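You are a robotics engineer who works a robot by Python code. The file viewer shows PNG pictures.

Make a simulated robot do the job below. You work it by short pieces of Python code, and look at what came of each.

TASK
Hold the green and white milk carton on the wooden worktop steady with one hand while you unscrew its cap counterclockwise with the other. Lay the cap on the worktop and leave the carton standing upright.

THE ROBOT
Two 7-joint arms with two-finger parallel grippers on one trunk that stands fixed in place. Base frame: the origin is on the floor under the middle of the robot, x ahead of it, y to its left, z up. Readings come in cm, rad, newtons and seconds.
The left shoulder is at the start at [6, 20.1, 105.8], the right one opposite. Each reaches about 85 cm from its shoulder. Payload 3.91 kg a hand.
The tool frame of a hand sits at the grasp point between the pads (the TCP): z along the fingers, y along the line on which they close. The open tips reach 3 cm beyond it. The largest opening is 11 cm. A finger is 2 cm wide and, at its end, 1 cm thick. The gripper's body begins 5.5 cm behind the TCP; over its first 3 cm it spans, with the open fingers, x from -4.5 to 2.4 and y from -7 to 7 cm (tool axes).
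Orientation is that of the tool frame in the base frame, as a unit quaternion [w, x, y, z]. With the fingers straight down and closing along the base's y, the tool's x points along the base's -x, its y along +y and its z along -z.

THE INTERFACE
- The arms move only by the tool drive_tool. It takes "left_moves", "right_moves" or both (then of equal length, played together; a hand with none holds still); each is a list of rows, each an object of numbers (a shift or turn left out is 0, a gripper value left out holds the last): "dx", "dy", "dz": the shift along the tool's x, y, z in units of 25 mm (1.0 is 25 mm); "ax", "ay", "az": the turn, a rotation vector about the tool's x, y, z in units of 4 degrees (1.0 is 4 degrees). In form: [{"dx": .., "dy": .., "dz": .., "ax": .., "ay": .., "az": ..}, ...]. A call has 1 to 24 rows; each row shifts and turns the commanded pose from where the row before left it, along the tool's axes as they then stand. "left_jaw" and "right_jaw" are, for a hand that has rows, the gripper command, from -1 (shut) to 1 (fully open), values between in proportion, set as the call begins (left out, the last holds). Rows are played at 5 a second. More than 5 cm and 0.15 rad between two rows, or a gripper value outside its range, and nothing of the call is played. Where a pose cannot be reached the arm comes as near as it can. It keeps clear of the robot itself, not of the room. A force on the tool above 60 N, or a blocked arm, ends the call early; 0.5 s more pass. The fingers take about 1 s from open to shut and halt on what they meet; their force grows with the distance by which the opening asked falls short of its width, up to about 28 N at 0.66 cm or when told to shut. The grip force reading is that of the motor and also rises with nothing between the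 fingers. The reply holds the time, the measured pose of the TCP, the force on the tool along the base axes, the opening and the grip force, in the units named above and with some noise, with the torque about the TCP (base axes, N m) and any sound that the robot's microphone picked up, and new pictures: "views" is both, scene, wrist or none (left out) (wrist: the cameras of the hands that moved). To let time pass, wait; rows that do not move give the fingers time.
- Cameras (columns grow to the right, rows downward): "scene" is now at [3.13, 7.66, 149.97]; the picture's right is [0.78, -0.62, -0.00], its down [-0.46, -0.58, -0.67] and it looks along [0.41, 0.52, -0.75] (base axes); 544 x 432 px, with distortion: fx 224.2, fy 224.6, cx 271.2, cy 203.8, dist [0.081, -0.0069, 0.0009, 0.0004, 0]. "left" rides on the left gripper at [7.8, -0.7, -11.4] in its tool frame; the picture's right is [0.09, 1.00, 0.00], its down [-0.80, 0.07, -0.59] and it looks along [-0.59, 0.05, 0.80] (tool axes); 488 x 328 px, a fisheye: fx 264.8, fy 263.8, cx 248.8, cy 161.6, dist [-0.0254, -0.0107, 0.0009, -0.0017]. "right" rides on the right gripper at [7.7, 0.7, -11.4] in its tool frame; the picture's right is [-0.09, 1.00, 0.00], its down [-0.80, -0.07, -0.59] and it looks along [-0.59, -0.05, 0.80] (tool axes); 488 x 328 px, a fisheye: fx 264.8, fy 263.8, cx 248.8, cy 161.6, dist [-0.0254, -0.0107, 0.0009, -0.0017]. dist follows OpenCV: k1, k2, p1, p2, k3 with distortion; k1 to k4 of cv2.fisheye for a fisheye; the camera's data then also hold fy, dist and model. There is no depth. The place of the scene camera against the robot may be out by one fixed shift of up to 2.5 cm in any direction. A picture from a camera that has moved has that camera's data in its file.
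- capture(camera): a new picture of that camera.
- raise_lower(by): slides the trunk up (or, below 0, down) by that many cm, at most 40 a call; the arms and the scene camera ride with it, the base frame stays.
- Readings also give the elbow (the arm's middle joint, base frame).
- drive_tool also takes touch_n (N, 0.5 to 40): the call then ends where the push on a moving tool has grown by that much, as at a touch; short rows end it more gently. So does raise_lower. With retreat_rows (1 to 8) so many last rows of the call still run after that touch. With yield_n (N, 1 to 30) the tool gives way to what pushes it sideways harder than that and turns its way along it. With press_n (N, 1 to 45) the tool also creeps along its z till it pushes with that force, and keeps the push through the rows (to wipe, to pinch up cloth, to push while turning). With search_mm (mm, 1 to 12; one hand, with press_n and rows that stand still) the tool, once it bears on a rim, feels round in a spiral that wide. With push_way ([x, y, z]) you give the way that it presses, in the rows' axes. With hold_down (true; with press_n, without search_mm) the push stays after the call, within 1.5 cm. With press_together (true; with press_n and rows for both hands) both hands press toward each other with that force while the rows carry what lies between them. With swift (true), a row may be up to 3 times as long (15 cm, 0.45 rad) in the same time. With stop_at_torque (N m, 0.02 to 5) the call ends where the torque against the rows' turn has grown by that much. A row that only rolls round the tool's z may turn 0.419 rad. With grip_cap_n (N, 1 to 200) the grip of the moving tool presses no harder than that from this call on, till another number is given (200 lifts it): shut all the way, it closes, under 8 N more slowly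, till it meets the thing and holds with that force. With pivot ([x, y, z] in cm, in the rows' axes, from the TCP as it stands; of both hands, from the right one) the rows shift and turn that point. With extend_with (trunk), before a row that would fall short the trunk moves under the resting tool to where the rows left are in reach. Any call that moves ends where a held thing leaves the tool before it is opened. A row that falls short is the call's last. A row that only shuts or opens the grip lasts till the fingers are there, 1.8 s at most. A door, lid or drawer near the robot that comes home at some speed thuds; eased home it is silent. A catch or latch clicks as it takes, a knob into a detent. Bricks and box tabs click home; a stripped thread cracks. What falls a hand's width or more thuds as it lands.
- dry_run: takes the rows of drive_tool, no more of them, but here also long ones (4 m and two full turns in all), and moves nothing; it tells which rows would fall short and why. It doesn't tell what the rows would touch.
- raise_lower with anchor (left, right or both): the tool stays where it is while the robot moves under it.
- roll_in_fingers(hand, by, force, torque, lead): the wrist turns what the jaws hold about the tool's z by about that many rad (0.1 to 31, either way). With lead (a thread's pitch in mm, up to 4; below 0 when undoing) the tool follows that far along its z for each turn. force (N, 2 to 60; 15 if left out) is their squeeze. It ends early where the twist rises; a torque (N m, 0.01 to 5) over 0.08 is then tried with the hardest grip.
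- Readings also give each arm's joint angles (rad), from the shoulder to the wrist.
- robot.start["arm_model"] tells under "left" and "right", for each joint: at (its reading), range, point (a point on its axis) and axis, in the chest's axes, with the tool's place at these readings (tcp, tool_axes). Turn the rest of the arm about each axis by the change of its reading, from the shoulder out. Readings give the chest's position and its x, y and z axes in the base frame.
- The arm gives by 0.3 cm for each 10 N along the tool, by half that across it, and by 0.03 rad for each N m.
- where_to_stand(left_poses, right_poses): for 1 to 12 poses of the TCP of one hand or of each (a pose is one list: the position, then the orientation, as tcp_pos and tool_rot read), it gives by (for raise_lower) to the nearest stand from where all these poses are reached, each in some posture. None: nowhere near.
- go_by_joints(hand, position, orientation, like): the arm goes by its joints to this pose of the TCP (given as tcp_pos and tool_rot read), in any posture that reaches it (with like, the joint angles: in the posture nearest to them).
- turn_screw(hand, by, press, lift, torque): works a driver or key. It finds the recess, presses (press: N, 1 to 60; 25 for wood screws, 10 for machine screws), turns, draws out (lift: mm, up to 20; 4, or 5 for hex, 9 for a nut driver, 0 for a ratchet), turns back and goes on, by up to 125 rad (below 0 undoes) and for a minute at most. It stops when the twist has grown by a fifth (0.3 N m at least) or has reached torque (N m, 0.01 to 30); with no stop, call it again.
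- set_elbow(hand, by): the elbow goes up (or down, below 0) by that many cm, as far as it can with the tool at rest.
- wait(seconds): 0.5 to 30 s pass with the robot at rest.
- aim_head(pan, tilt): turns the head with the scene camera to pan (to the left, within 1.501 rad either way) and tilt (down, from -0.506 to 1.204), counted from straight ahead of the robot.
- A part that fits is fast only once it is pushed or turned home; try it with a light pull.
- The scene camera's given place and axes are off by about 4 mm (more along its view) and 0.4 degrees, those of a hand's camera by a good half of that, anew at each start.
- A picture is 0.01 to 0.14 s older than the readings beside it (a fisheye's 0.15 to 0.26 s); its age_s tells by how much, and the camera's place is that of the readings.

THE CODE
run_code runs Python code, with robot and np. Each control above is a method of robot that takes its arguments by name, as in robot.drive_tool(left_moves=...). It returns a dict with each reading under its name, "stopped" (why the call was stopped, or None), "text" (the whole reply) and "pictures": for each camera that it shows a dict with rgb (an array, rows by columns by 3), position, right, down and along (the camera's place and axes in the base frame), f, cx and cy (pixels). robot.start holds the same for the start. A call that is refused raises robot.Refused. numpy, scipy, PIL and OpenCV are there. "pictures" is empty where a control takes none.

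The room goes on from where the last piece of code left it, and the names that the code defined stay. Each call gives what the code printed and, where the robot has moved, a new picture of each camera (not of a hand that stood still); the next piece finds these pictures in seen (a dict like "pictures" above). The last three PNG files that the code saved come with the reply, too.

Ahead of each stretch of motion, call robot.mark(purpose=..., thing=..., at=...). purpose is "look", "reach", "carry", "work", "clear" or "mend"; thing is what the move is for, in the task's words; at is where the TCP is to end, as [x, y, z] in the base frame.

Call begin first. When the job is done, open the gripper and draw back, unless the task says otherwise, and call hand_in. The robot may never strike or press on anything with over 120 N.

Request:
begin()

```text
The code runs in /workdir/runs/start0.
clock: 0.0
left_tcp_pos: [26.97, 35.42, 125.97]
left_tool_rot: [-0.002, 0.0, 1.0, 0.0]
left_wrist_force: [-0.6, 0.3, -0.1]
left_wrist_torque: [-0.02, 0.01, -0.02]
left_opening: 11.0
left_grasp_force: 0.0
left_joint angles: [0.696, -0.291, 0.44, 1.466, -0.223, 1.838, -0.337]
left_elbow: [-1.48, 25.35, 138.51]
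right_tcp_pos: [37.14, 6.99, 121.34]
right_tool_rot: [0.0, -0.001, 1.0, 0.0]
right_wrist_force: [-0.3, -0.4, -0.1]
right_wrist_torque: [0.01, -0.02, 0.01]
right_opening: 11.0
right_grasp_force: 0.0
right_joint angles: [-0.908, 0.557, -0.04, 1.145, -0.202, 1.709, 0.867]
right_elbow: [17.06, -16.79, 137.59]
trunk travel left (down, up): [-50.2, 8.8]
chest position: [0.12, 0.05, 105.64]
chest axes: [[1.0, 0.0004, -0.001], [-0.0004, 1.0, -0.0009], [0.001, 0.0009, 1.0]]
head pan, tilt: [0.899, 0.84]
at 0 s; pictures: scene, right, left
```

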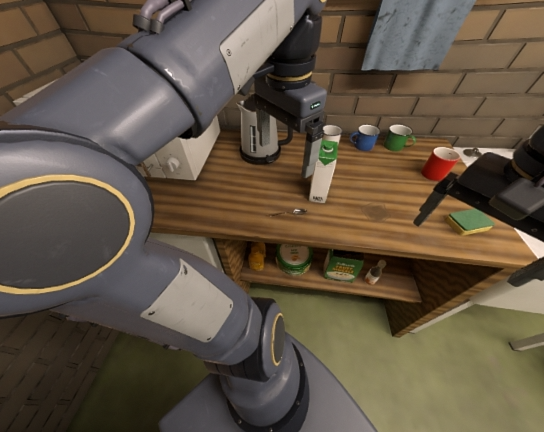

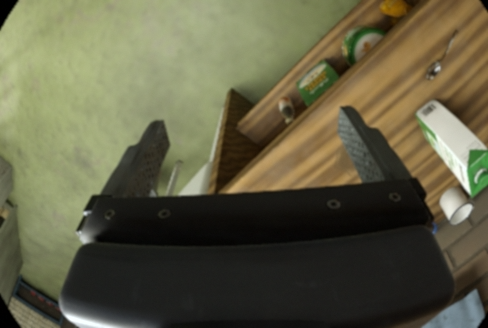

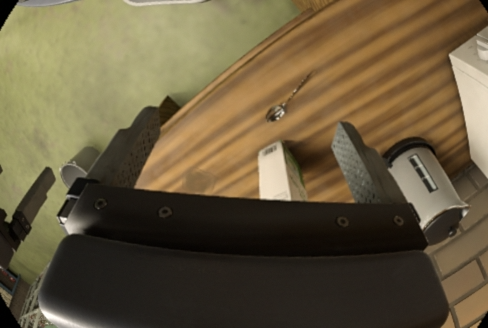

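```python
import cv2, json
from PIL import Image
S=robot.start
print(S.keys())
for k,p in S['pictures'].items():
    print(k,{a:(b if a!='rgb' else b.shape) for a,b in p.items()})
print(S['arm_model'])
def save(name,rgb,box=None,s=3):
    im=rgb if box is None else rgb[box[1]:box[3],box[0]:box[2]]
    im=cv2.resize(im,None,fx=s,fy=s,interpolation=cv2.INTER_CUBIC)
    Image.fromarray(im).save(name)
P=S['pictures']
save('a.png',P['scene']['rgb'],s=2.5)
save('b.png',P['scene']['rgb'],(280,110,380,230),s=8)
save('c.png',P['right']['rgb'],(368,60,488,240),s=6)
```

```text
dict_keys(['stopped', 'text', 'clock', 'left_tcp_pos', 'left_tool_rot', 'left_wrist_force', 'left_wrist_torque', 'left_opening', 'left_grasp_force', 'left_joint angles', 'left_elbow', 'right_tcp_pos', 'right_tool_rot', 'right_wrist_force', 'right_wrist_torque', 'right_opening', 'right_grasp_force', 'right_joint angles', 'right_elbow', 'trunk travel left (down, up)', 'chest position', 'chest axes', 'head pan, tilt', 'pictures', 'arm_model'])
scene {'position': array([  3.13,   7.66, 149.97]), 'right': array([ 7.829e-01, -6.221e-01, -2.000e-04]), 'down': array([-0.464 , -0.5837, -0.6664]), 'along': array([ 0.4144,  0.5218, -0.7456]), 'f': 224.2, 'cx': 271.2, 'cy': 203.8, 'fy': 224.6, 'dist': array([ 0.081 , -0.0069,  0.0009,  0.0004,  0.    ]), 'model': 'radial', 'age_s': 0.021, 'rgb': (432, 544, 3)}
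right {'position': array([ 29.29,   7.52, 132.83]), 'right': array([ 0.0859,  0.9963, -0.0013]), 'down': array([ 0.8017, -0.0683,  0.5938]), 'along': array([ 0.5915, -0.052 , -0.8047]), 'f': 264.8, 'cx': 248.8, 'cy': 161.6, 'fy': 263.8, 'dist': array([-0.0254, -0.0107,  0.0009, -0.0017]), 'model': 'fisheye', 'age_s': 0.239, 'rgb': (328, 488, 3)}
left {'position': array([ 19.36,  34.8 , 137.54]), 'right': array([-8.740e-02,  9.961e-01, -4.000e-04]), 'down': array([0.8017, 0.0705, 0.5937]), 'along': array([ 0.5914,  0.0515, -0.8047]), 'f': 264.8, 'cx': 248.8, 'cy': 161.6, 'fy': 263.8, 'dist': array([-0.0254, -0.0107,  0.0009, -0.0017]), 'model': 'fisheye', 'age_s': 0.17, 'rgb': (328, 488, 3)}
{'left': {'at': [0.69691, -0.29077, 0.4407, 1.46643, -0.2227, 1.83853, -0.33632], 'range': [[-2.25147, 2.25147], [-1.46608, 2.05949], [-2.56563, 2.56563], [0.03491, 2.6529], [-2.86234, 2.86234], [-2.00713, 2.00713], [-3.00197, 3.00197]], 'point': [[5.91, 14.54, -15.08], [5.9, 20.05, 0.05], [3.66, 21.62, 9.81], [-1.57, 25.29, 32.59], [7.52, 28.46, 35.25], [26.83, 35.22, 40.88], [26.83, 35.23, 33.88]], 'axis': [[-0.0009, 0.3421, 0.9397], [-0.6416, 0.7205, -0.263], [0.2207, -0.1549, -0.963], [-0.267, 0.94, -0.2124], [-0.91, -0.3184, -0.2656], [-0.3305, 0.9438, 0.0005], [-0.0009, -0.0009, 1.0]], 'slides': [False, False, False, False, False, False, False], 'tcp': [26.84, 35.24, 20.38], 'tool_axes': [[-1.0, -0.0005, -0.0009], [-0.0005, 1.0, 0.0009], [0.0009, 0.0009, -1.0]]}, 'right': {'at': [-0.90722, 0.55624, -0.04084, 1.14546, -0.20333, 1.70833, 0.8676], 'range': [[-2.25147, 2.25147], [-1.46608, 2.05949], [-2.56563, 2.56563], [0.03491, 2.6529], [-2.86234, 2.86234], [-2.00713, 2.00713], [-3.00197, 3.00197]], 'point': [[5.91, -14.7, -15.1], [5.9, -20.23, 0.01], [9.18, -19.23, 9.55], [16.86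, -16.89, 31.81], [23.24, -9.34, 33.2], [36.81, 6.7, 36.14], [36.82, 6.71, 29.14]], 'axis': [[0.0009, 0.3437, -0.9391], [-0.788, 0.5784, 0.2109], [0.3243, 0.0987, 0.9408], [-0.766, 0.611, 0.1999], [0.6395, 0.7562, 0.1388], [-0.7636, 0.6457, -0.0001], [0.0011, 0.0013, -1.0]], 'slides': [False, False, False, False, False, False, False], 'tcp': [36.83, 6.72, 15.64], 'tool_axes': [[-1.0, -0.0012, -0.0011], [-0.0012, 1.0, 0.0013], [0.0011, 0.0013, -1.0]]}}
at 0 s; pictures: a.png, b.png, c.png
```

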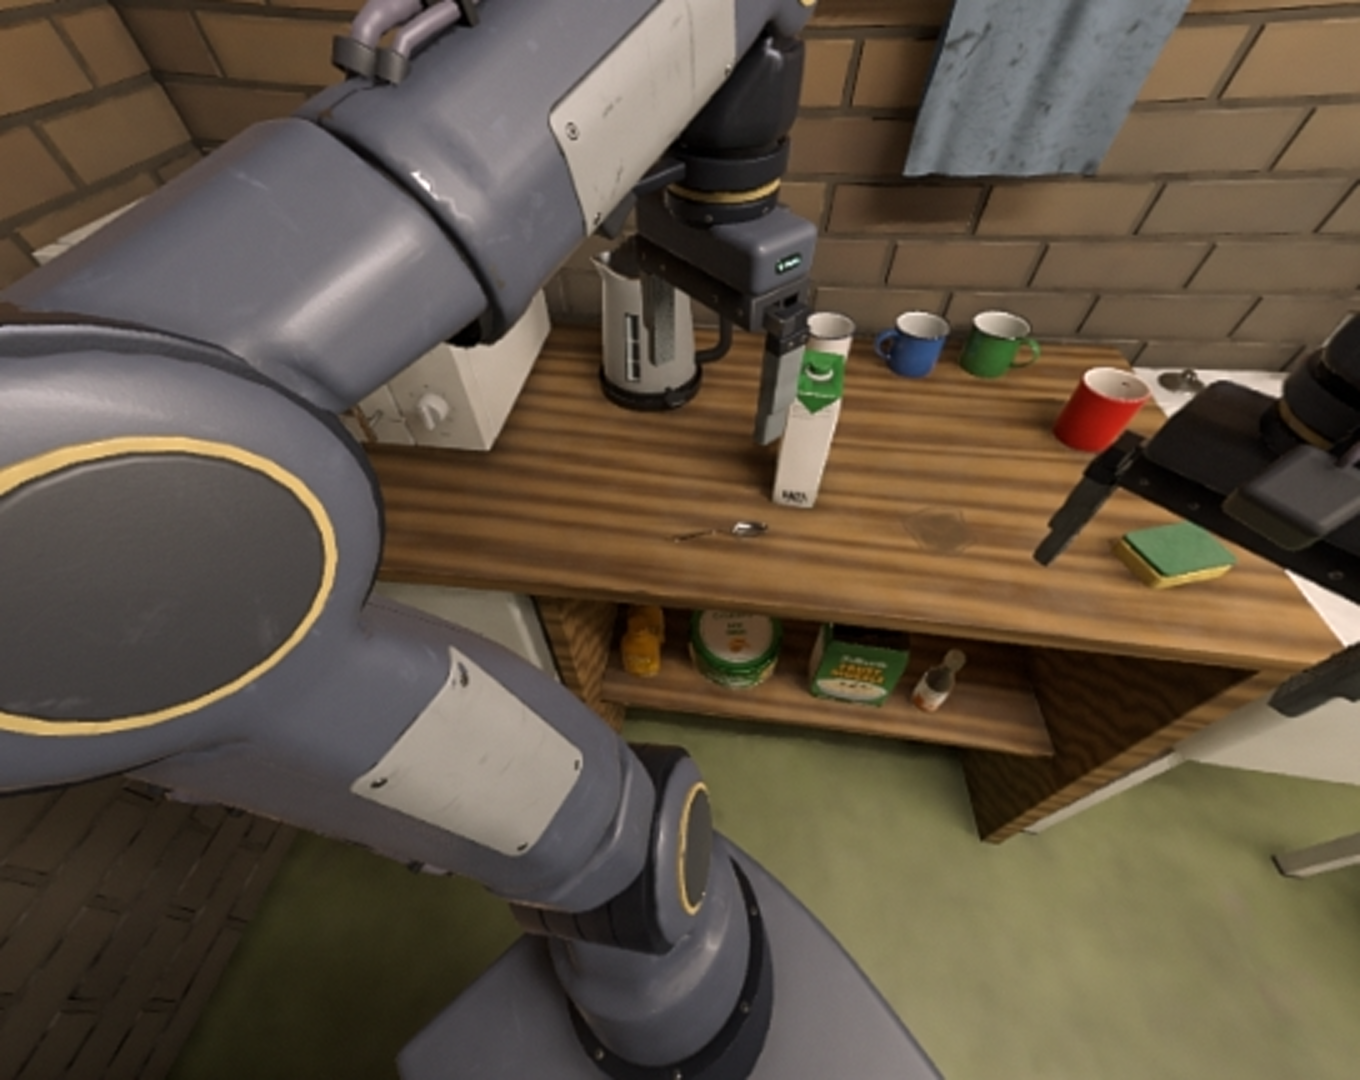

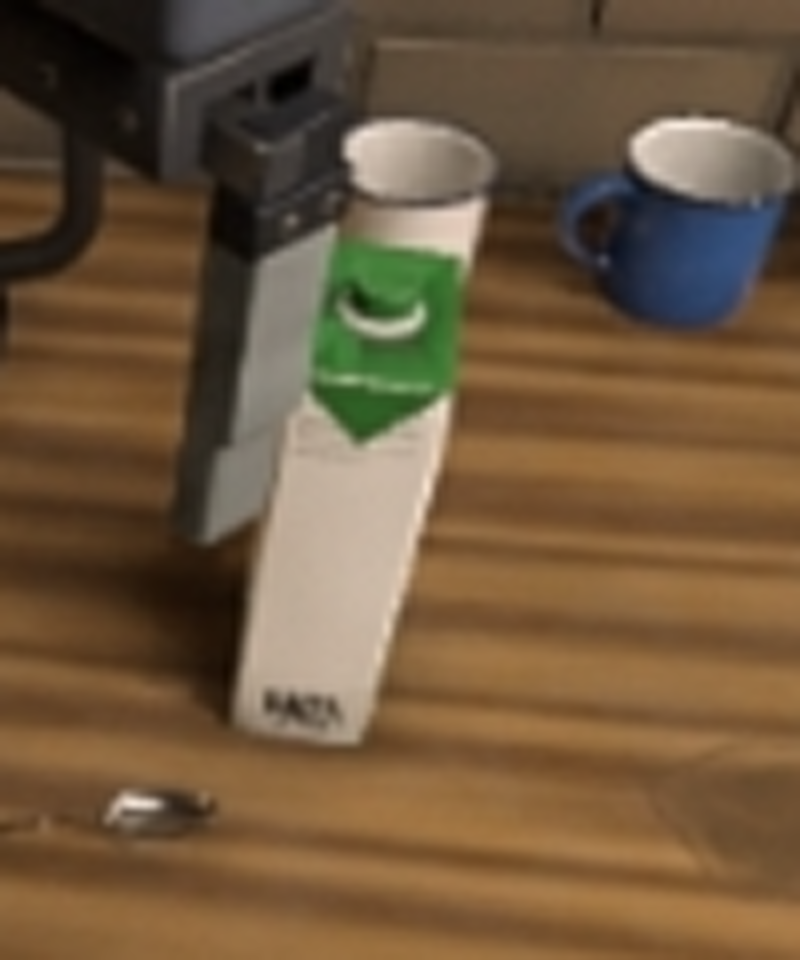

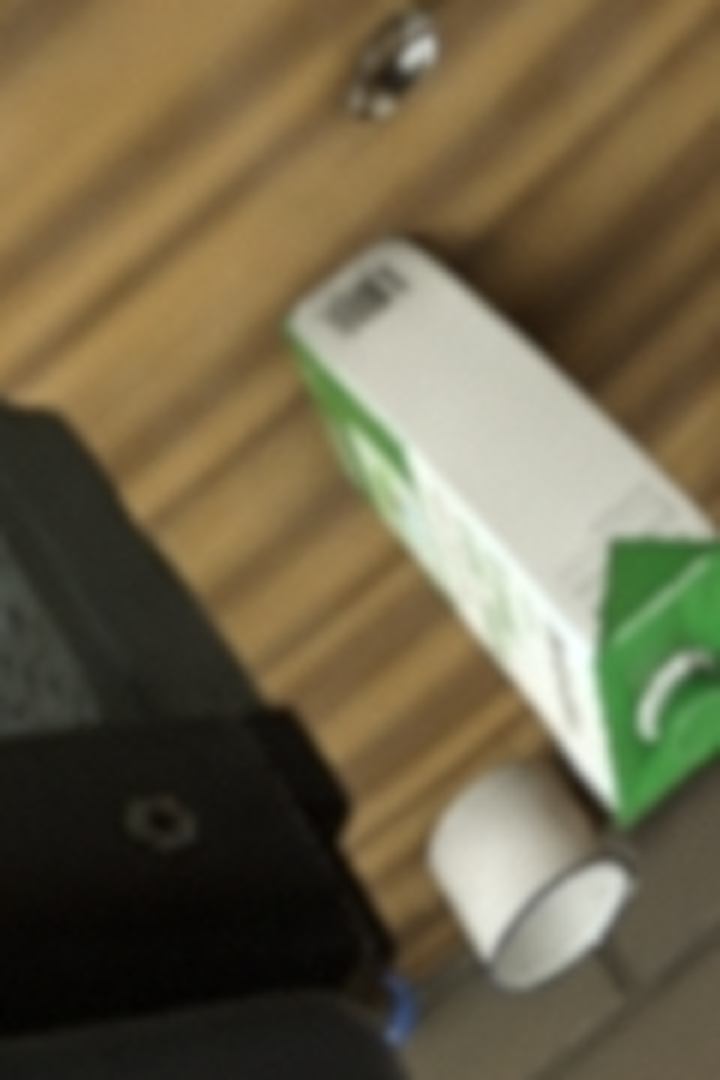

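```python
from scipy.spatial.transform import Rotation as Rot
def K(p): return np.array([[p['f'],0,p['cx']],[0,p.get('fy',p['f']),p['cy']],[0,0,1.]])
def Rc(p): return np.array([p['right'],p['down'],p['along']]).T
def ray(p,u,v):
    pt=np.array([[[u,v]]],float)
    if p['model']=='fisheye': n=cv2.fisheye.undistortPoints(pt,K(p),np.array(p['dist'],float))[0,0]
    else: n=cv2.undistortPoints(pt,K(p),np.array(p['dist'],float))[0,0]
    d=Rc(p)@np.array([n[0],n[1],1]); return np.array(p['position'],float),d/np.linalg.norm(d)
def proj(p,X):
    X=np.atleast_2d(np.array(X,float)); c=(X-p['position'])@np.linalg.inv(Rc(p)).T
    if p['model']=='fisheye': r=cv2.fisheye.projectPoints(c[None],np.zeros(3),np.zeros(3),K(p),np.array(p['dist'],float))[0]
    else: r=cv2.projectPoints(c,np.zeros(3),np.zeros(3),K(p),np.array(p['dist'],float))[0]
    return r.reshape(-1,2)
def tri(*rs):
    A=np.zeros((3,3));b=np.zeros(3)
    for o,d in rs:
        M=np.eye(3)-np.outer(d,d);A+=M;b+=M@o
    X=np.linalg.solve(A,b)
    return X.round(2),[round(float(np.linalg.norm(np.cross(X-o,d))),2) for o,d in rs]
def onz(p,u,v,z):
    o,d=ray(p,u,v); return (o+d*(z-o[2])/d[2]).round(2)
def uncrop(box,s,x,y): return (box[0]+(x+.5)/s-.5, box[1]+(y+.5)/s-.5)
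save('a.png',P['left']['rgb'],(230,60,350,220),s=6)
bs=(280,110,380,230); br=(368,60,488,240)
for n,a,b in [('botR',(362,743),(285,320)),('botL',(233,732),(400,235)),('tip',(362,443),(612,540)),('topR',(456,392),(598,660)),('topbackR',(462,255),(622,825)),('spoon',(160,812),(397,65))]:
    print(n,tri(ray(P['scene'],*uncrop(bs,8,*a)),ray(P['right'],*uncrop(br,6,*b))))
```

```text
botR (array([48.62, 36.19, 94.51]), [0.35, 0.35])
botL (array([45.65, 40.59, 93.84]), [0.61, 0.61])
tip (array([ 47.31,  38.48, 109.02]), [0.04, 0.04])
topR (array([ 48.61,  36.13, 111.93]), [0.02, 0.02])
topbackR (array([ 55.36,  41.68, 111.59]), [0.16, 0.16])
spoon (array([40.11, 39.27, 93.76]), [0.53, 0.53])
at 0 s; pictures: a.png
```

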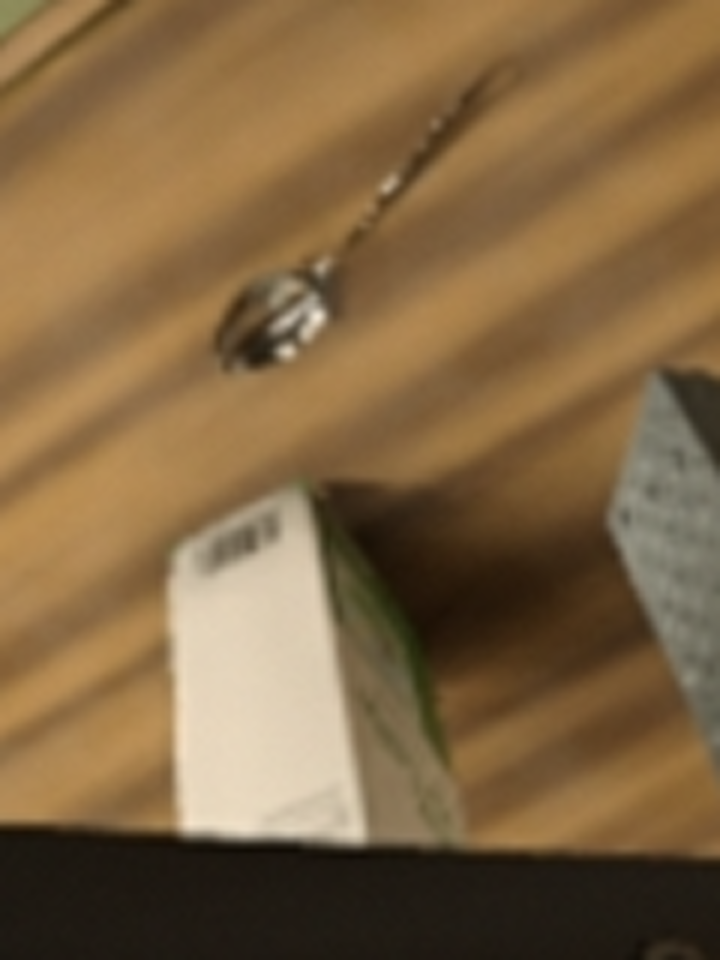

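```python
bl=(230,60,350,220)
for n,a,b,c in [('botR',(362,743),(285,320),(172,552)),('botL',(233,732),(400,235),(305,482)),('spoon',(160,812),(397,65),(275,320)),('barcode',(302,711),(365,298),(240,542))]:
    rs,rr,rl=ray(P['scene'],*uncrop(bs,8,*a)),ray(P['right'],*uncrop(br,6,*b)),ray(P['left'],*uncrop(bl,6,*c))
    X,e=tri(rr,rl)
    print(n,X,e,tri(rs,rr,rl), 'scene miss', (X-rs[0]-rs[1]*np.dot(X-rs[0],rs[1])).round(2))
def avg(cam,n=8):
    ims=[]
    for i in range(n):
        r=robot.capture(camera=cam); p=r['pictures'][cam]; ims.append(p['rgb'].astype(float))
    p=dict(p); p['rgb']=np.mean(ims,0).round().astype(np.uint8); return p
A={c:avg(c) for c in ['scene','left','right']}
for c in A: print(A[c]['position'],A[c]['along'])
save('a.png',A['scene']['rgb'],(300,125,355,210),s=12)
save('b.png',A['right']['rgb'],(408,90,488,210),s=8)
save('c.png',A['left']['rgb'],s=2.5)
```

```text
botR [50.96 39.58 90.58] [0.05, 0.05] (array([51.21, 39.03, 90.49]), [1.14, 0.6, 0.58]) scene miss [-0.7   1.58  0.24]
botL [47.43 43.83 90.91] [0.02, 0.02] (array([47.63, 43.31, 90.53]), [1.23, 0.68, 0.59]) scene miss [-0.34  1.7   0.73]
spoon [41.14 41.86 91.37] [0.0, 0.0] (array([41.32, 41.38, 91.11]), [1.06, 0.57, 0.52]) scene miss [-0.41  1.48  0.55]
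barcode [49.25 41.7  92.22] [0.03, 0.03] (array([49.46, 41.18, 92.06]), [1.08, 0.57, 0.56]) scene miss [-0.56  1.51  0.4 ]
[  3.13   7.66 149.97] [ 0.4144  0.5218 -0.7456]
[ 19.36  34.8  137.54] [ 0.5914  0.0515 -0.8047]
[ 29.29   7.52 132.83] [ 0.5915 -0.052  -0.8047]
at 0 s; pictures: a.png, b.png, c.png
```

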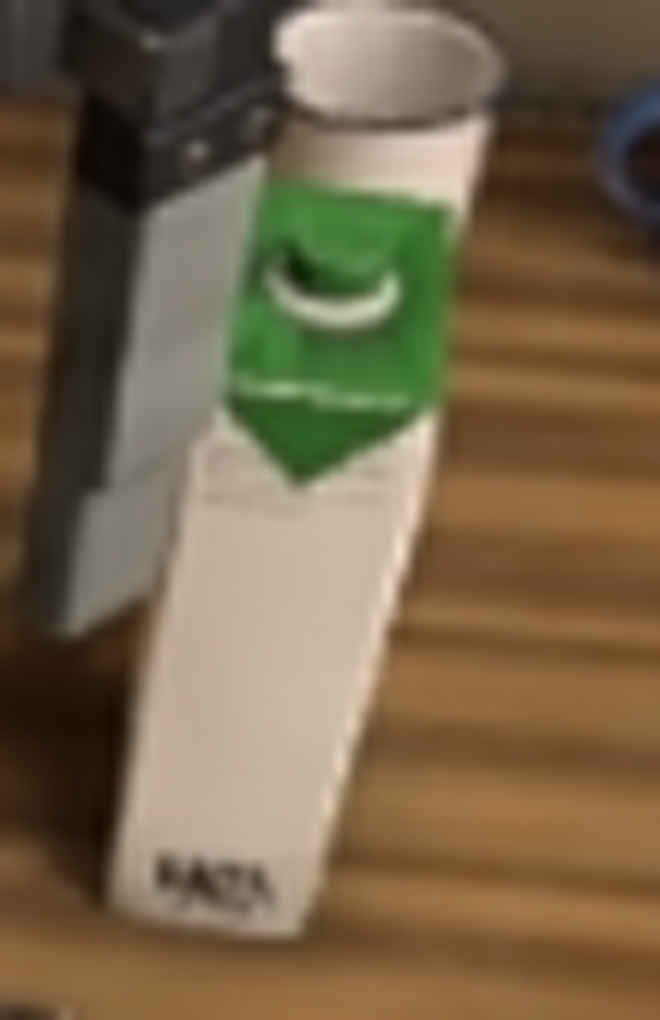

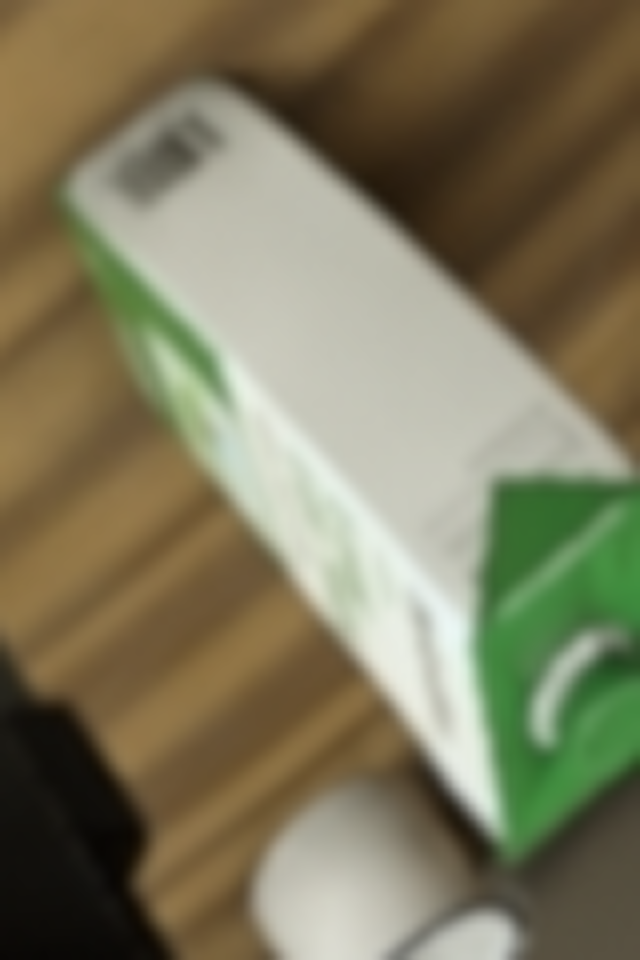

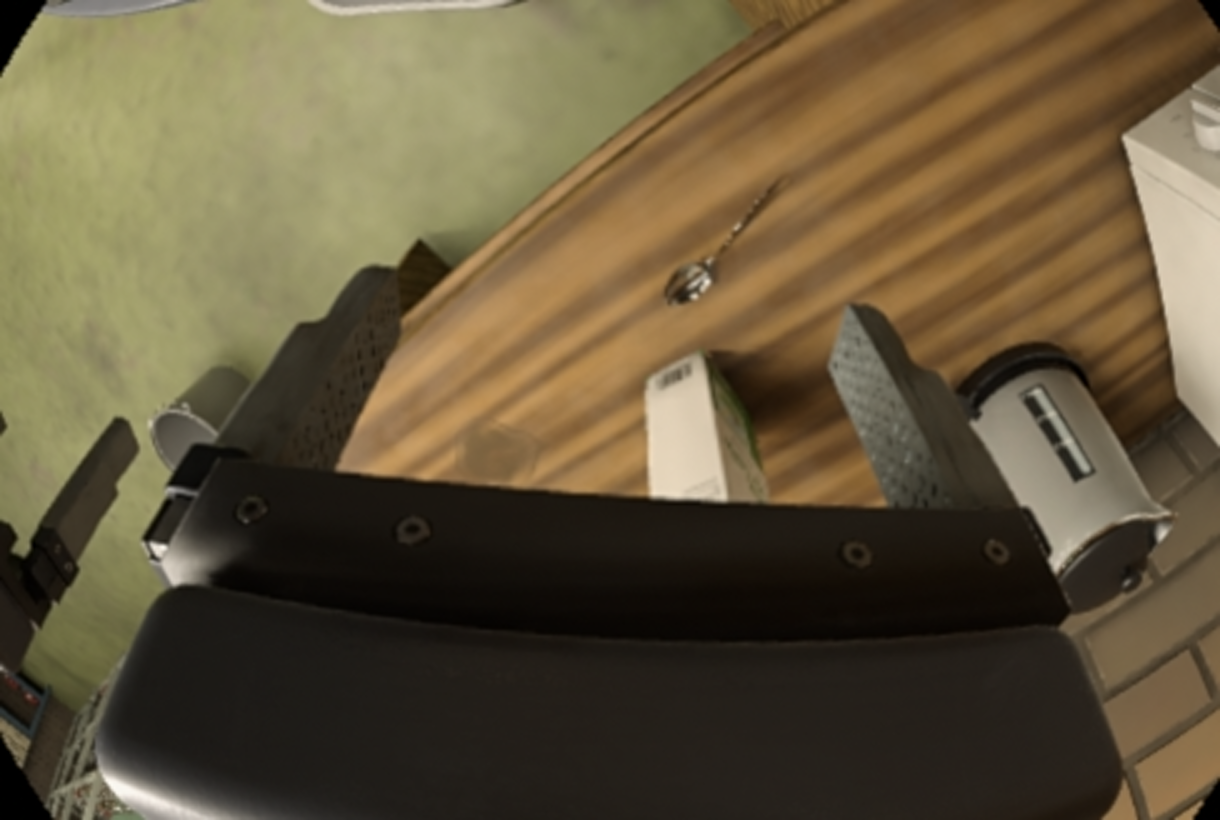

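```python
ps=P['scene']
pairs=[([50.96,39.58,90.58],uncrop(bs,8,362,743)),([47.43,43.83,90.91],uncrop(bs,8,233,732)),([41.14,41.86,91.37],uncrop(bs,8,160,812)),([49.25,41.7,92.22],uncrop(bs,8,302,711)),
([26.97,35.42-6,122.97],uncrop(bs,8,218,528)),([37.14,12.99,118.34],uncrop((0,0),2.5,1045,554)),([26.97,35.42+5.5,122.97],uncrop((0,0),2.5,663,362))]
Am=np.zeros((3,3));b=np.zeros(3)
for X,uv in pairs:
    o,d=ray(ps,*uv);M=np.eye(3)-np.outer(d,d);Am+=M;b+=M@(np.array(X)-o)
sh=np.linalg.solve(Am,b);print(sh)
def fix(p):
    q=dict(p);q['position']=p['position']+sh;return q
sc=fix(A['scene'])
for X,uv in pairs: print(proj(sc,X)[0]-uv)
b1=(300,125,355,210);b2=(408,90,488,210)
for n,a,b in [('botR',(303,937),(62,188)),('botL',(106,917),(208,72)),('tip',(302,487),(494,478)),('topR',(440,402),(476,640)),('topbackR',(455,203),(510,862)),('collar',(332,315),(565,675))]:
    print(n,tri(ray(sc,*uncrop(b1,12,*a)),ray(A['right'],*uncrop(b2,8,*b))))
for n,(x,y) in dict(edge1=(380,580),edge2=(1290,668),back1=(560,328),back2=(1120,348),kettle=(650,385),micro=(490,448),micro2=(550,328),blue=(910,365),green=(985,365),red=(1085,435),sponge=(1175,560),stain=(938,528),spoonend=(672,540)).items():
    print(n,onz(sc,x/2.5,y/2.5,90.7))
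```

```text
[ 0.73470855  2.39384229 -1.25720967]
[-0.31804545  0.37176707]
[-0.08886633 -1.28690716]
[-0.11365178 -0.18864576]
[-0.03484892 -0.11299195]
[-0.62196311  0.02404906]
[1.3449818  1.44261567]
[0.75114938 1.06440012]
botR (array([50.77, 39.36, 90.96]), [0.03, 0.03])
botL (array([47.49, 43.9 , 90.39]), [0.13, 0.13])
tip (array([ 49.22,  41.72, 106.51]), [0.02, 0.02])
topR (array([ 51.13,  39.79, 109.23]), [0.05, 0.05])
topbackR (array([ 57.94,  45.18, 109.25]), [0.05, 0.05])
collar (array([ 52.85,  44.5 , 108.59]), [0.14, 0.14])
edge1 [ 0.38 64.33 90.7 ]
edge2 [72.28 -6.23 90.7 ]
back1 [ 47.42 101.38  90.7 ]
back2 [120.38  32.19  90.7 ]
kettle [50.2  76.15 90.7 ]
micro [21.5  78.31 90.7 ]
micro2 [ 45.91 102.54  90.7 ]
blue [89.31 51.93 90.7 ]
green [98.93 43.8  90.7 ]
red [93.52 24.29 90.7 ]
sponge [78.56  6.42 90.7 ]
stain [61.07 26.64 90.7 ]
spoonend [32.12 46.92 90.7 ]
at 0 s; pictures: none, as the robot has not moved
```

```python
for n,xy,z in [('collarL',(267,275),109.5),('collarR',(401,293),109.5),('collarF',(332,328),109.25),('topL',(220,398),109.25),('topR',(440,405),109.25),('backR',(455,203),109.25),('backL',(270,180),109.25)]:
    print(n,onz(sc,*uncrop(b1,12,*xy),z))
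from scipy.spatial.transform import Slerp
def q2R(q): return Rot.from_quat([q[1],q[2],q[3],q[0]])
def R2q(R): q=R.as_quat(); return [float(q[3]),*map(float,q[:3])]
def pose(r,h): return np.array(r[h+'_tcp_pos'],float),q2R(r[h+'_tool_rot'])
def rows(p0,R0,path):
    out=[]
    for p,R in path:
        d=R0.inv().apply(np.array(p)-p0)/2.5; a=np.degrees((R0.inv()*R).as_rotvec())/4
        out.append(dict(zip(['dx','dy','dz','ax','ay','az'],map(float,[*d,*a])))); p0,R0=np.array(p),R
    return out
def ease(n,k=0.25):
    t=(np.arange(n)+.5)/n; v=np.minimum(1,np.minimum(t,1-t)/k*0.7+0.3) if k else np.ones(n); return np.cumsum(v)/v.sum()
def path(p0,R0,p1,R1,n,via=None,k=0.25):
    s=Slerp([0,1],Rot.concatenate([R0,R1])); p1=np.array(p1,float)
    c=(p0+p1)/2 if via is None else np.array(via,float)
    return [((1-t)**2*p0+2*t*(1-t)*c+t*t*p1,s(min(t,1))) for t in ease(n,k)]
Rdown=Rot.from_quat([0,1,0,0])
def down(yaw): return Rot.from_euler('z',yaw,degrees=True)*Rdown
def side(yaw,pitch): return Rot.from_euler('z',yaw,degrees=True)*Rot.from_euler('y',-(90-pitch),degrees=True)*Rdown
yaw=38.4;u=np.array([np.cos(np.radians(yaw)),np.sin(np.radians(yaw)),0])
Rg=side(yaw,20);print(Rg.as_matrix().round(2))
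G=np.array([49.2,41.7,101])+2.6*u
Gpre=G-9*Rg.apply([0,0,1])
Lpre=np.array([52.3,44.1,119.5])
print(robot.where_to_stand(left_poses=[[*Lpre,*R2q(down(0))],[52.3,44.1,112.5,*R2q(down(0))]],right_poses=[[*G,*R2q(Rg)],[*Gpre,*R2q(Rg)]])['text'])
pr,Rr=pose(S,'right');pl,Rl=pose(S,'left')
rr=rows(pr,Rr,path(pr,Rr,Gpre,Rg,16,via=[36,26,110]));lr=rows(pl,Rl,path(pl,Rl,Lpre,down(0),16,via=[48,43,126]))
d=robot.dry_run(left_moves=lr,right_moves=rr);print(d)
```

```text
collarL [ 51.54  45.75 109.5 ]
collarR [ 53.51  43.15 109.5 ]
collarF [ 51.43  43.44 109.25]
topL [ 47.29  43.2  109.25]
topR [ 51.1   39.75 109.25]
backR [ 57.86  45.13 109.25]
backL [ 55.    48.86 109.25]
[[-0.27 -0.62  0.74]
 [-0.21  0.78  0.58]
 [-0.94  0.   -0.34]]
by: None
{'stopped': None, 'text': 'every row is in reach', 'every row is in reach': '', 'pictures': {}}
at 0 s; pictures: scene
```

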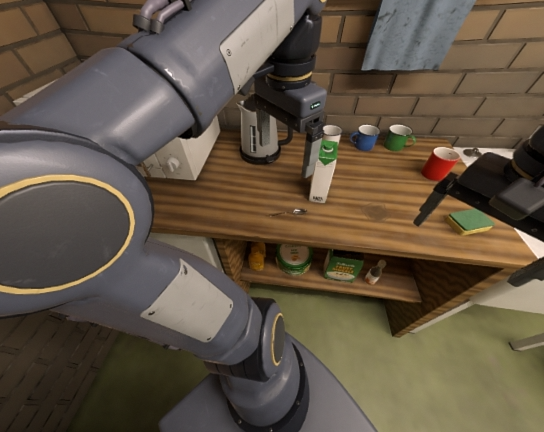

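```python
Lg=np.array([52.5,44.4,112.8])
for n,kw in dict(Lpre=dict(left_poses=[[*Lpre,*R2q(down(0))]]),Lg=dict(left_poses=[[*Lg,*R2q(down(0))]]),G=dict(right_poses=[[*G,*R2q(Rg)]]),Gpre=dict(right_poses=[[*Gpre,*R2q(Rg)]])).items():
    print(n,robot.where_to_stand(**kw)['text'])
rp=path(pr,Rr,Gpre,Rg,14,via=[36,26,110])+path(Gpre,Rg,G,Rg,4)+[(G,Rg)]*3
lp=path(pl,Rl,Lpre,down(0),14,via=[48,43,126])+[(Lpre,down(0))]*4+path(Lpre,down(0),Lg,down(0),3)
print(robot.dry_run(left_moves=rows(pl,Rl,lp),right_moves=rows(pr,Rr,rp))['text'])
AM=S['arm_model']
def fk(h,q,r=S):
    m=AM[h];T=np.eye(4);pts=[]
    for i in range(7):
        a=np.array(m['axis'][i]);p=np.array(m['point'][i]);pts.append(T[:3,:3]@p+T[:3,3])
        M=np.eye(4);M[:3,:3]=Rot.from_rotvec(a/np.linalg.norm(a)*(q[i]-m['at'][i])).as_matrix();M[:3,3]=p-M[:3,:3]@p;T=T@M
    C=np.array(r['chest axes']).T;c=np.array(r['chest position'])
    return C@(T[:3,:3]@np.array(m['tcp'])+T[:3,3])+c,Rot.from_matrix(C@T[:3,:3]@np.array(m['tool_axes']).T),np.array(pts)@C.T+c
def ik(h,q,p,R):
    q=np.array(q,float);rg=np.array(AM[h]['range'])
    def err(q):
        a,b,_=fk(h,q);return np.r_[(p-a)/30,(R*b.inv()).as_rotvec()]
    for it in range(40):
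        e=err(q)
        if np.linalg.norm(e)<1e-4:break
        J=np.array([(e-err(q+np.eye(7)[i]*1e-5))/1e-5 for i in range(7)]).T
        q=np.clip(q+J.T@np.linalg.solve(J@J.T+1e-3*np.eye(6),e),rg[:,0],rg[:,1])
    return q,np.linalg.norm(e)
for h,pp in (('right',rp),('left',lp)):
    q=S[h+'_joint angles']
    for i,(p,R) in enumerate(pp):
        q,e=ik(h,q,p,R)
        if i%2==0: pts=fk(h,q)[2];print(h,i,q.round(2),round(e,3),'elbow',pts[3].round(0),'wrist',pts[5].round(0),'tcp',p.round(0))
```

```text
Lpre by: None
Lg by: 0.0
G by: 0.0
Gpre by: 0.0
every row is in reach
right 0 [-0.93  0.57 -0.04  1.16 -0.22  1.65  0.87] 0.0 elbow [ 17. -16. 137.] wrist [ 36.   8. 141.] tcp [ 37.   8. 121.]
right 2 [-0.99  0.59 -0.02  1.25 -0.29  1.43  0.91] 0.0 elbow [ 16. -15. 137.] wrist [ 33.  11. 138.] tcp [ 37.  13. 118.]
right 4 [-1.08  0.66 -0.03  1.34 -0.42  1.14  0.97] 0.0 elbow [ 16. -12. 137.] wrist [ 30.  15. 133.] tcp [ 37.  19. 114.]
right 6 [-1.16  0.76 -0.09  1.39 -0.59  0.85  1.07] 0.0 elbow [ 15.  -9. 136.] wrist [ 28.  19. 128.] tcp [ 38.  24. 111.]
right 8 [-1.26  0.89 -0.21  1.4  -0.78  0.58  1.23] 0.0 elbow [ 14.  -4. 134.] wrist [ 27.  22. 122.] tcp [ 40.  29. 109.]
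right 10 [-1.41  1.08 -0.47  1.37 -1.    0.28  1.5 ] 0.0 elbow [ 11.   2. 131.] wrist [ 28.  24. 116.] tcp [ 42.  34. 106.]
right 12 [-1.57  1.34 -0.87  1.3  -1.05 -0.    1.82] 0.0 elbow [  6.   8. 124.] wrist [ 29.  26. 112.] tcp [ 44.  37. 104.]
right 14 [-1.55  1.46 -0.96  1.2  -1.01 -0.05  1.88] 0.0 elbow [  7.  10. 121.] wrist [ 31.  27. 110.] tcp [ 46.  39. 103.]
right 16 [-1.31  1.48 -0.67  0.92 -1.13  0.13  1.73] 0.0 elbow [ 15.   9. 120.] wrist [ 35.  30. 109.] tcp [ 50.  42. 102.]
right 18 [-1.23  1.5  -0.55  0.81 -1.14  0.19  1.62] 0.0 elbow [ 17.   9. 119.] wrist [ 36.  31. 108.] tcp [ 51.  43. 101.]
right 20 [-1.23  1.5  -0.55  0.81 -1.14  0.19  1.62] 0.0 elbow [ 17.   9. 119.] wrist [ 36.  31. 108.] tcp [ 51.  43. 101.]
left 0 [ 0.7  -0.24  0.46  1.43 -0.24  1.84 -0.32] 0.0 elbow [ -0.  27. 138.] wrist [ 28.  36. 146.] tcp [ 28.  36. 126.]
left 2 [ 0.69 -0.07  0.54  1.29 -0.32  1.85 -0.25] 0.0 elbow [  4.  30. 138.] wrist [ 33.  38. 146.] tcp [ 33.  38. 126.]
left 4 [ 0.64  0.14  0.61  1.09 -0.46  1.89 -0.18] 0.0 elbow [ 10.  34. 136.] wrist [ 39.  40. 146.] tcp [ 39.  40. 125.]
left 6 [ 0.55  0.32  0.62  0.9  -0.58  1.93 -0.17] 0.0 elbow [ 15.  36. 134.] wrist [ 44.  41. 145.] tcp [ 44.  41. 124.]
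left 8 [ 0.48  0.46  0.6   0.73 -0.66  1.96 -0.2 ] 0.0 elbow [ 19.  37. 132.] wrist [ 48.  43. 144.] tcp [ 48.  43. 123.]
left 10 [ 0.43  0.57  0.59  0.61 -0.72  1.97 -0.23] 0.0 elbow [ 23.  37. 130.] wrist [ 51.  44. 142.] tcp [ 51.  44. 121.]
left 12 [ 0.42  0.62  0.58  0.57 -0.73  1.95 -0.24] 0.0 elbow [ 24.  37. 129.] wrist [ 52.  44. 140.] tcp [ 52.  44. 120.]
left 14 [ 0.42  0.63  0.58  0.56 -0.74  1.95 -0.24] 0.0 elbow [ 24.  37. 129.] wrist [ 52.  44. 140.] tcp [ 52.  44. 120.]
left 16 [ 0.42  0.63  0.58  0.56 -0.74  1.95 -0.24] 0.0 elbow [ 24.  37. 129.] wrist [ 52.  44. 140.] tcp [ 52.  44. 120.]
left 18 [ 0.47  0.61  0.59  0.67 -0.71  1.87 -0.21] 0.0 elbow [ 23.  38. 129.] wrist [ 52.  44. 138.] tcp [ 52.  44. 117.]
left 20 [ 0.55  0.6   0.6   0.85 -0.68  1.72 -0.17] 0.0 elbow [ 22.  39. 129.] wrist [ 53.  44. 133.] tcp [ 52.  44. 113.]
at 0 s; pictures: scene
```

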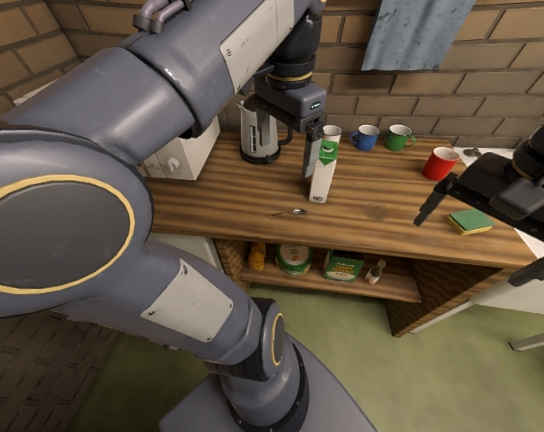

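```python
Lpre=np.array([51.0,44.0,117.5])
rp=path(pr,Rr,Gpre,Rg,16,via=[36,26,110]);lp=path(pl,Rl,Lpre,down(0),16,via=[45,42,124])
d=robot.dry_run(left_moves=rows(pl,Rl,lp),right_moves=rows(pr,Rr,rp))['text'];print(d)
assert 'every row' in d
robot.mark(purpose='reach',thing='milk carton',at=[float(x) for x in Gpre])
r=robot.drive_tool(left_moves=rows(pl,Rl,lp),right_moves=rows(pr,Rr,rp),left_jaw=0.0,right_jaw=1.0)
print(r['text'])
B={c:avg(c,5) for c in ['scene','left','right']}
save('a.png',B['left']['rgb'],s=2.5);save('b.png',B['right']['rgb'],s=2.5);save('c.png',B['scene']['rgb'],(220,60,440,260),s=5)
```

```text
every row is in reach
clock: 4.3
left_tcp_pos: [50.83, 43.94, 117.85]
left_tool_rot: [0.002, 0.0, 1.0, -0.001]
left_wrist_force: [-0.2, 0.0, -0.4]
left_wrist_torque: [0.05, 0.0, 0.0]
left_opening: 5.52
left_grasp_force: 0.1
left_joint angles: [0.497, 0.531, 0.555, 0.784, -0.642, 1.826, -0.195]
left_elbow: [20.77, 37.89, 130.34]
right_tcp_pos: [44.52, 37.92, 104.26]
right_tool_rot: [0.54, -0.27, 0.774, 0.188]
right_wrist_force: [0.5, -0.7, -0.5]
right_wrist_torque: [-0.01, -0.01, -0.01]
right_opening: 11.0
right_grasp_force: 0.0
right_joint angles: [-1.621, 1.445, -1.014, 1.3, -0.918, -0.099, 1.82]
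right_elbow: [4.28, 9.97, 121.42]
left joints allow a turn about the tool's z of: [2.967, -3.316]
right joints allow a turn about the tool's z of: [5.236, 0.0]
trunk travel left (down, up): [-50.2, 8.8]
chest position: [0.09, 0.18, 105.75]
chest axes: [[1.0, 0.0, -0.0014], [0.0, 1.0, -0.002], [0.0014, 0.002, 1.0]]
head pan, tilt: [0.899, 0.84]
at 4 s; pictures: scene, right, left, a.png, b.png, c.png
```

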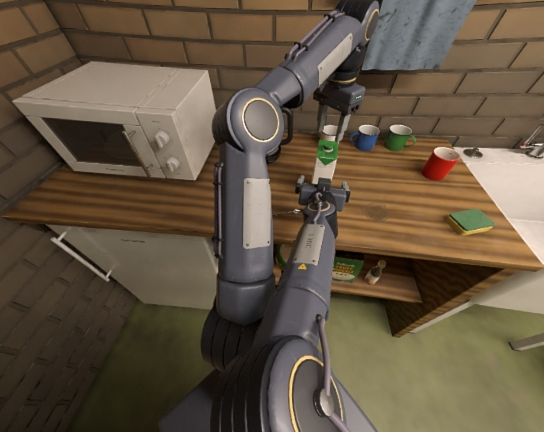

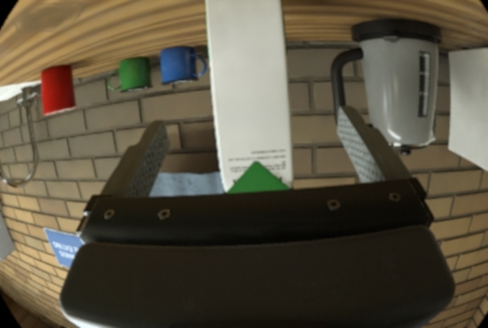

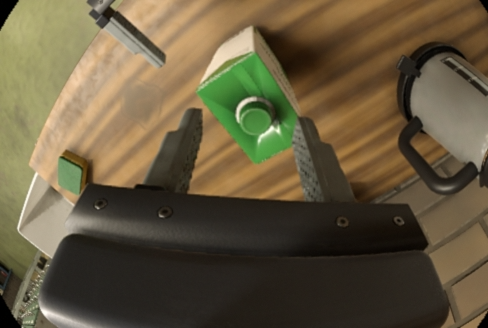

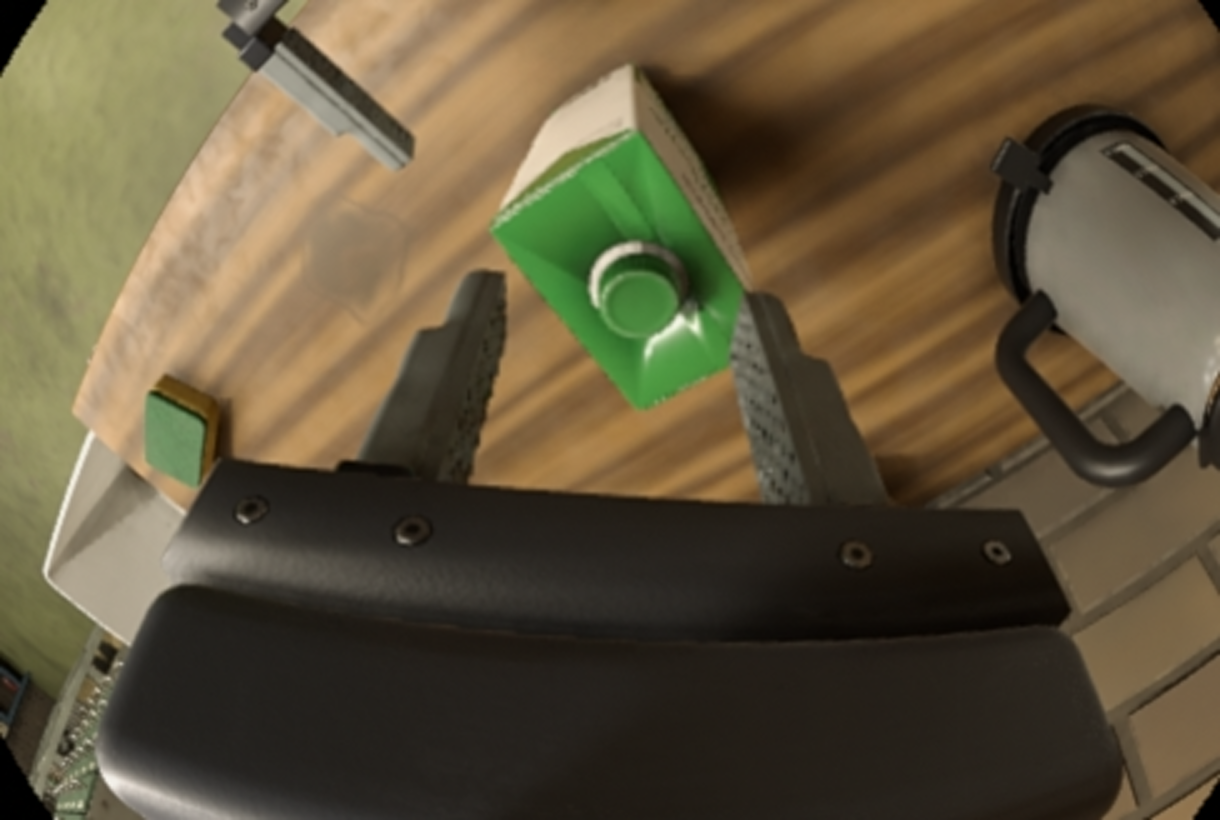

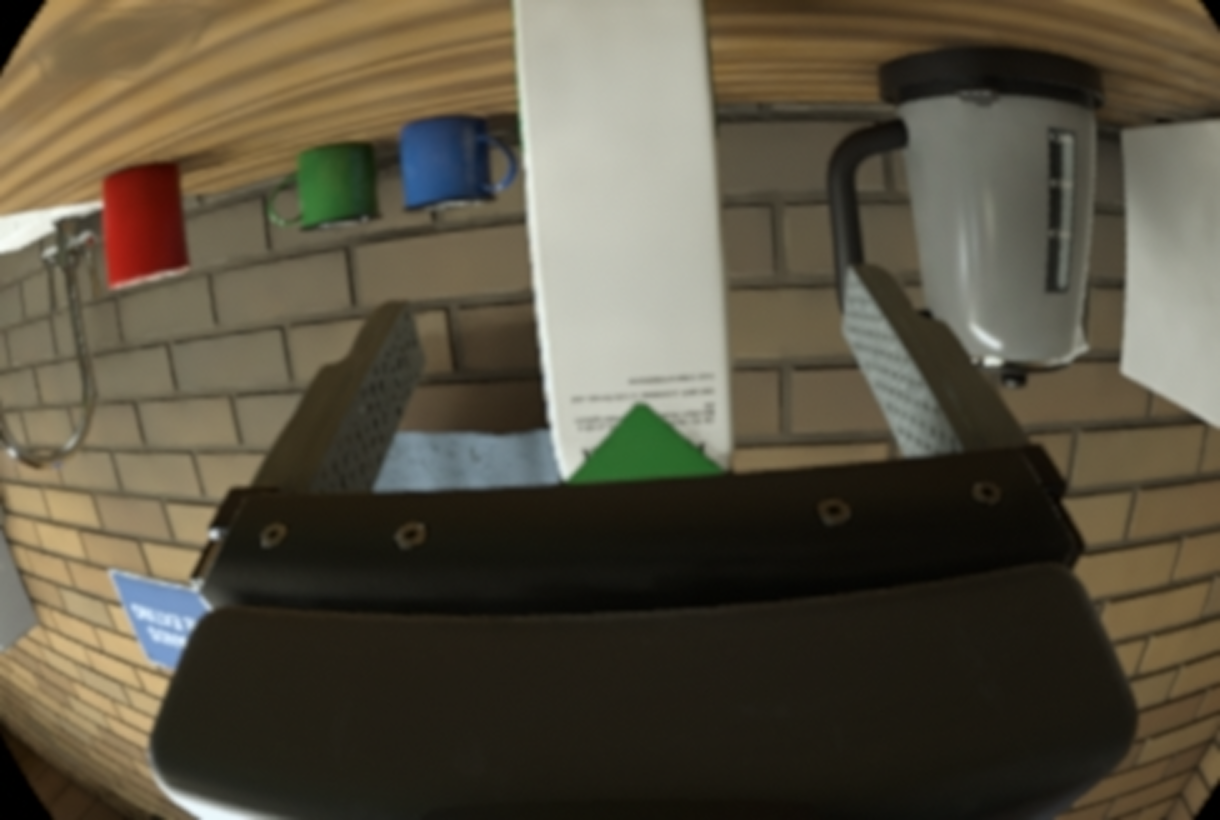

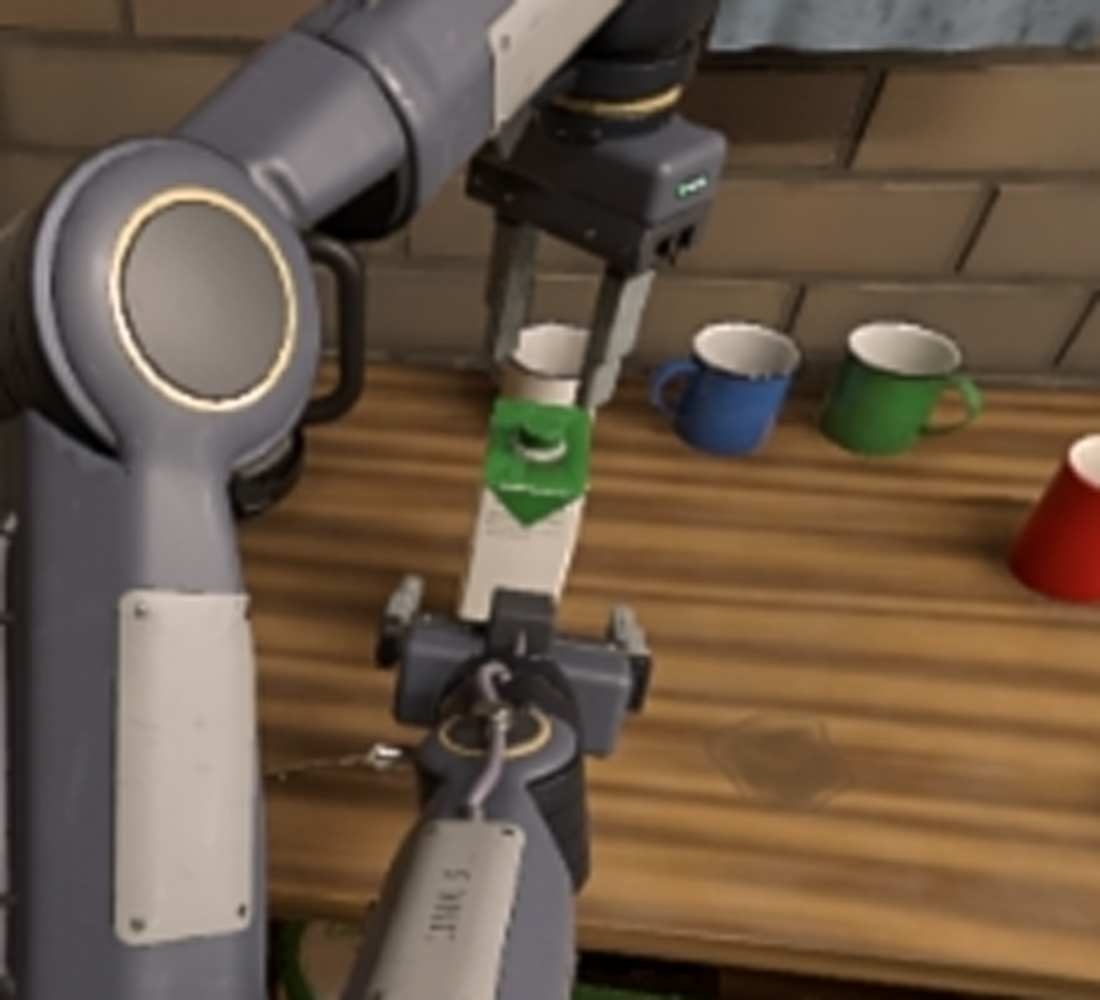

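```python
b3=(190,40,310,170)
save('a.png',B['left']['rgb'],b3,s=8)
b4=(305,130,350,175)
save('b.png',B['scene']['rgb'],b4,s=20)
L=B['left'];Rr_=B['right']
def f25(x,y): return uncrop((0,0),2.5,x,y)
print('topR',tri(ray(L,*f25(491,231)),ray(A['right'],*uncrop(b2,8,476,640))))
print('backR',tri(ray(L,*f25(641,410)),ray(A['right'],*uncrop(b2,8,510,862))))
print('tip',tri(ray(Rr_,*f25(642,401)),ray(A['right'],*uncrop(b2,8,494,478)),ray(L,*f25(563,156))))
print('botL',tri(ray(L,*f25(632,65)),ray(A['right'],*uncrop(b2,8,208,72)),ray(P['left'],*uncrop(bl,6,305,482))))
for n,xy in dict(topR=(491,231),topL=(638,129),backR=(641,410),backL=(765,330)).items(): print(n,onz(L,*f25(*xy),109.2))
v=np.array([-u[1],u[0],0]);F=np.array([49.2,41.7,0])
def onplane(p,uv,X0,n):
    o,d=ray(p,*uv);return o+d*np.dot(X0-o,n)/np.dot(d,n)
for xy in [(519,20),(528,200),(548,400),(705,20),(722,200),(732,400),(642,401)]:
    X=onplane(Rr_,f25(*xy),F,u);print(xy,round(np.dot(X-F,v),2),round(X[2],2))
print('cam lateral',np.dot(Rr_['position']-F,v),Rr_['position'])
```

```text
topR (array([ 51.17,  39.74, 109.24]), [0.09, 0.09])
backR (array([ 58.09,  45.31, 109.23]), [0.02, 0.02])
tip (array([ 49.26,  41.82, 106.44]), [0.15, 0.03, 0.13])
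botL (array([47.73, 44.06, 90.36]), [0.1, 0.12, 0.13])
topR [ 51.28  39.7  109.2 ]
topL [ 47.53  44.14 109.2 ]
backR [ 58.13  45.3  109.2 ]
backL [ 54.19  49.31 109.2 ]
(519, 20) -2.47 94.31
(528, 200) -2.64 100.0
(548, 400) -2.67 106.15
(705, 20) 3.01 94.86
(722, 200) 3.01 100.47
(732, 400) 2.98 106.57
(642, 401) 0.21 106.4
cam lateral 0.6676778724716306 [ 33.54  30.14 100.79]
at 4 s; pictures: a.png, b.png
```

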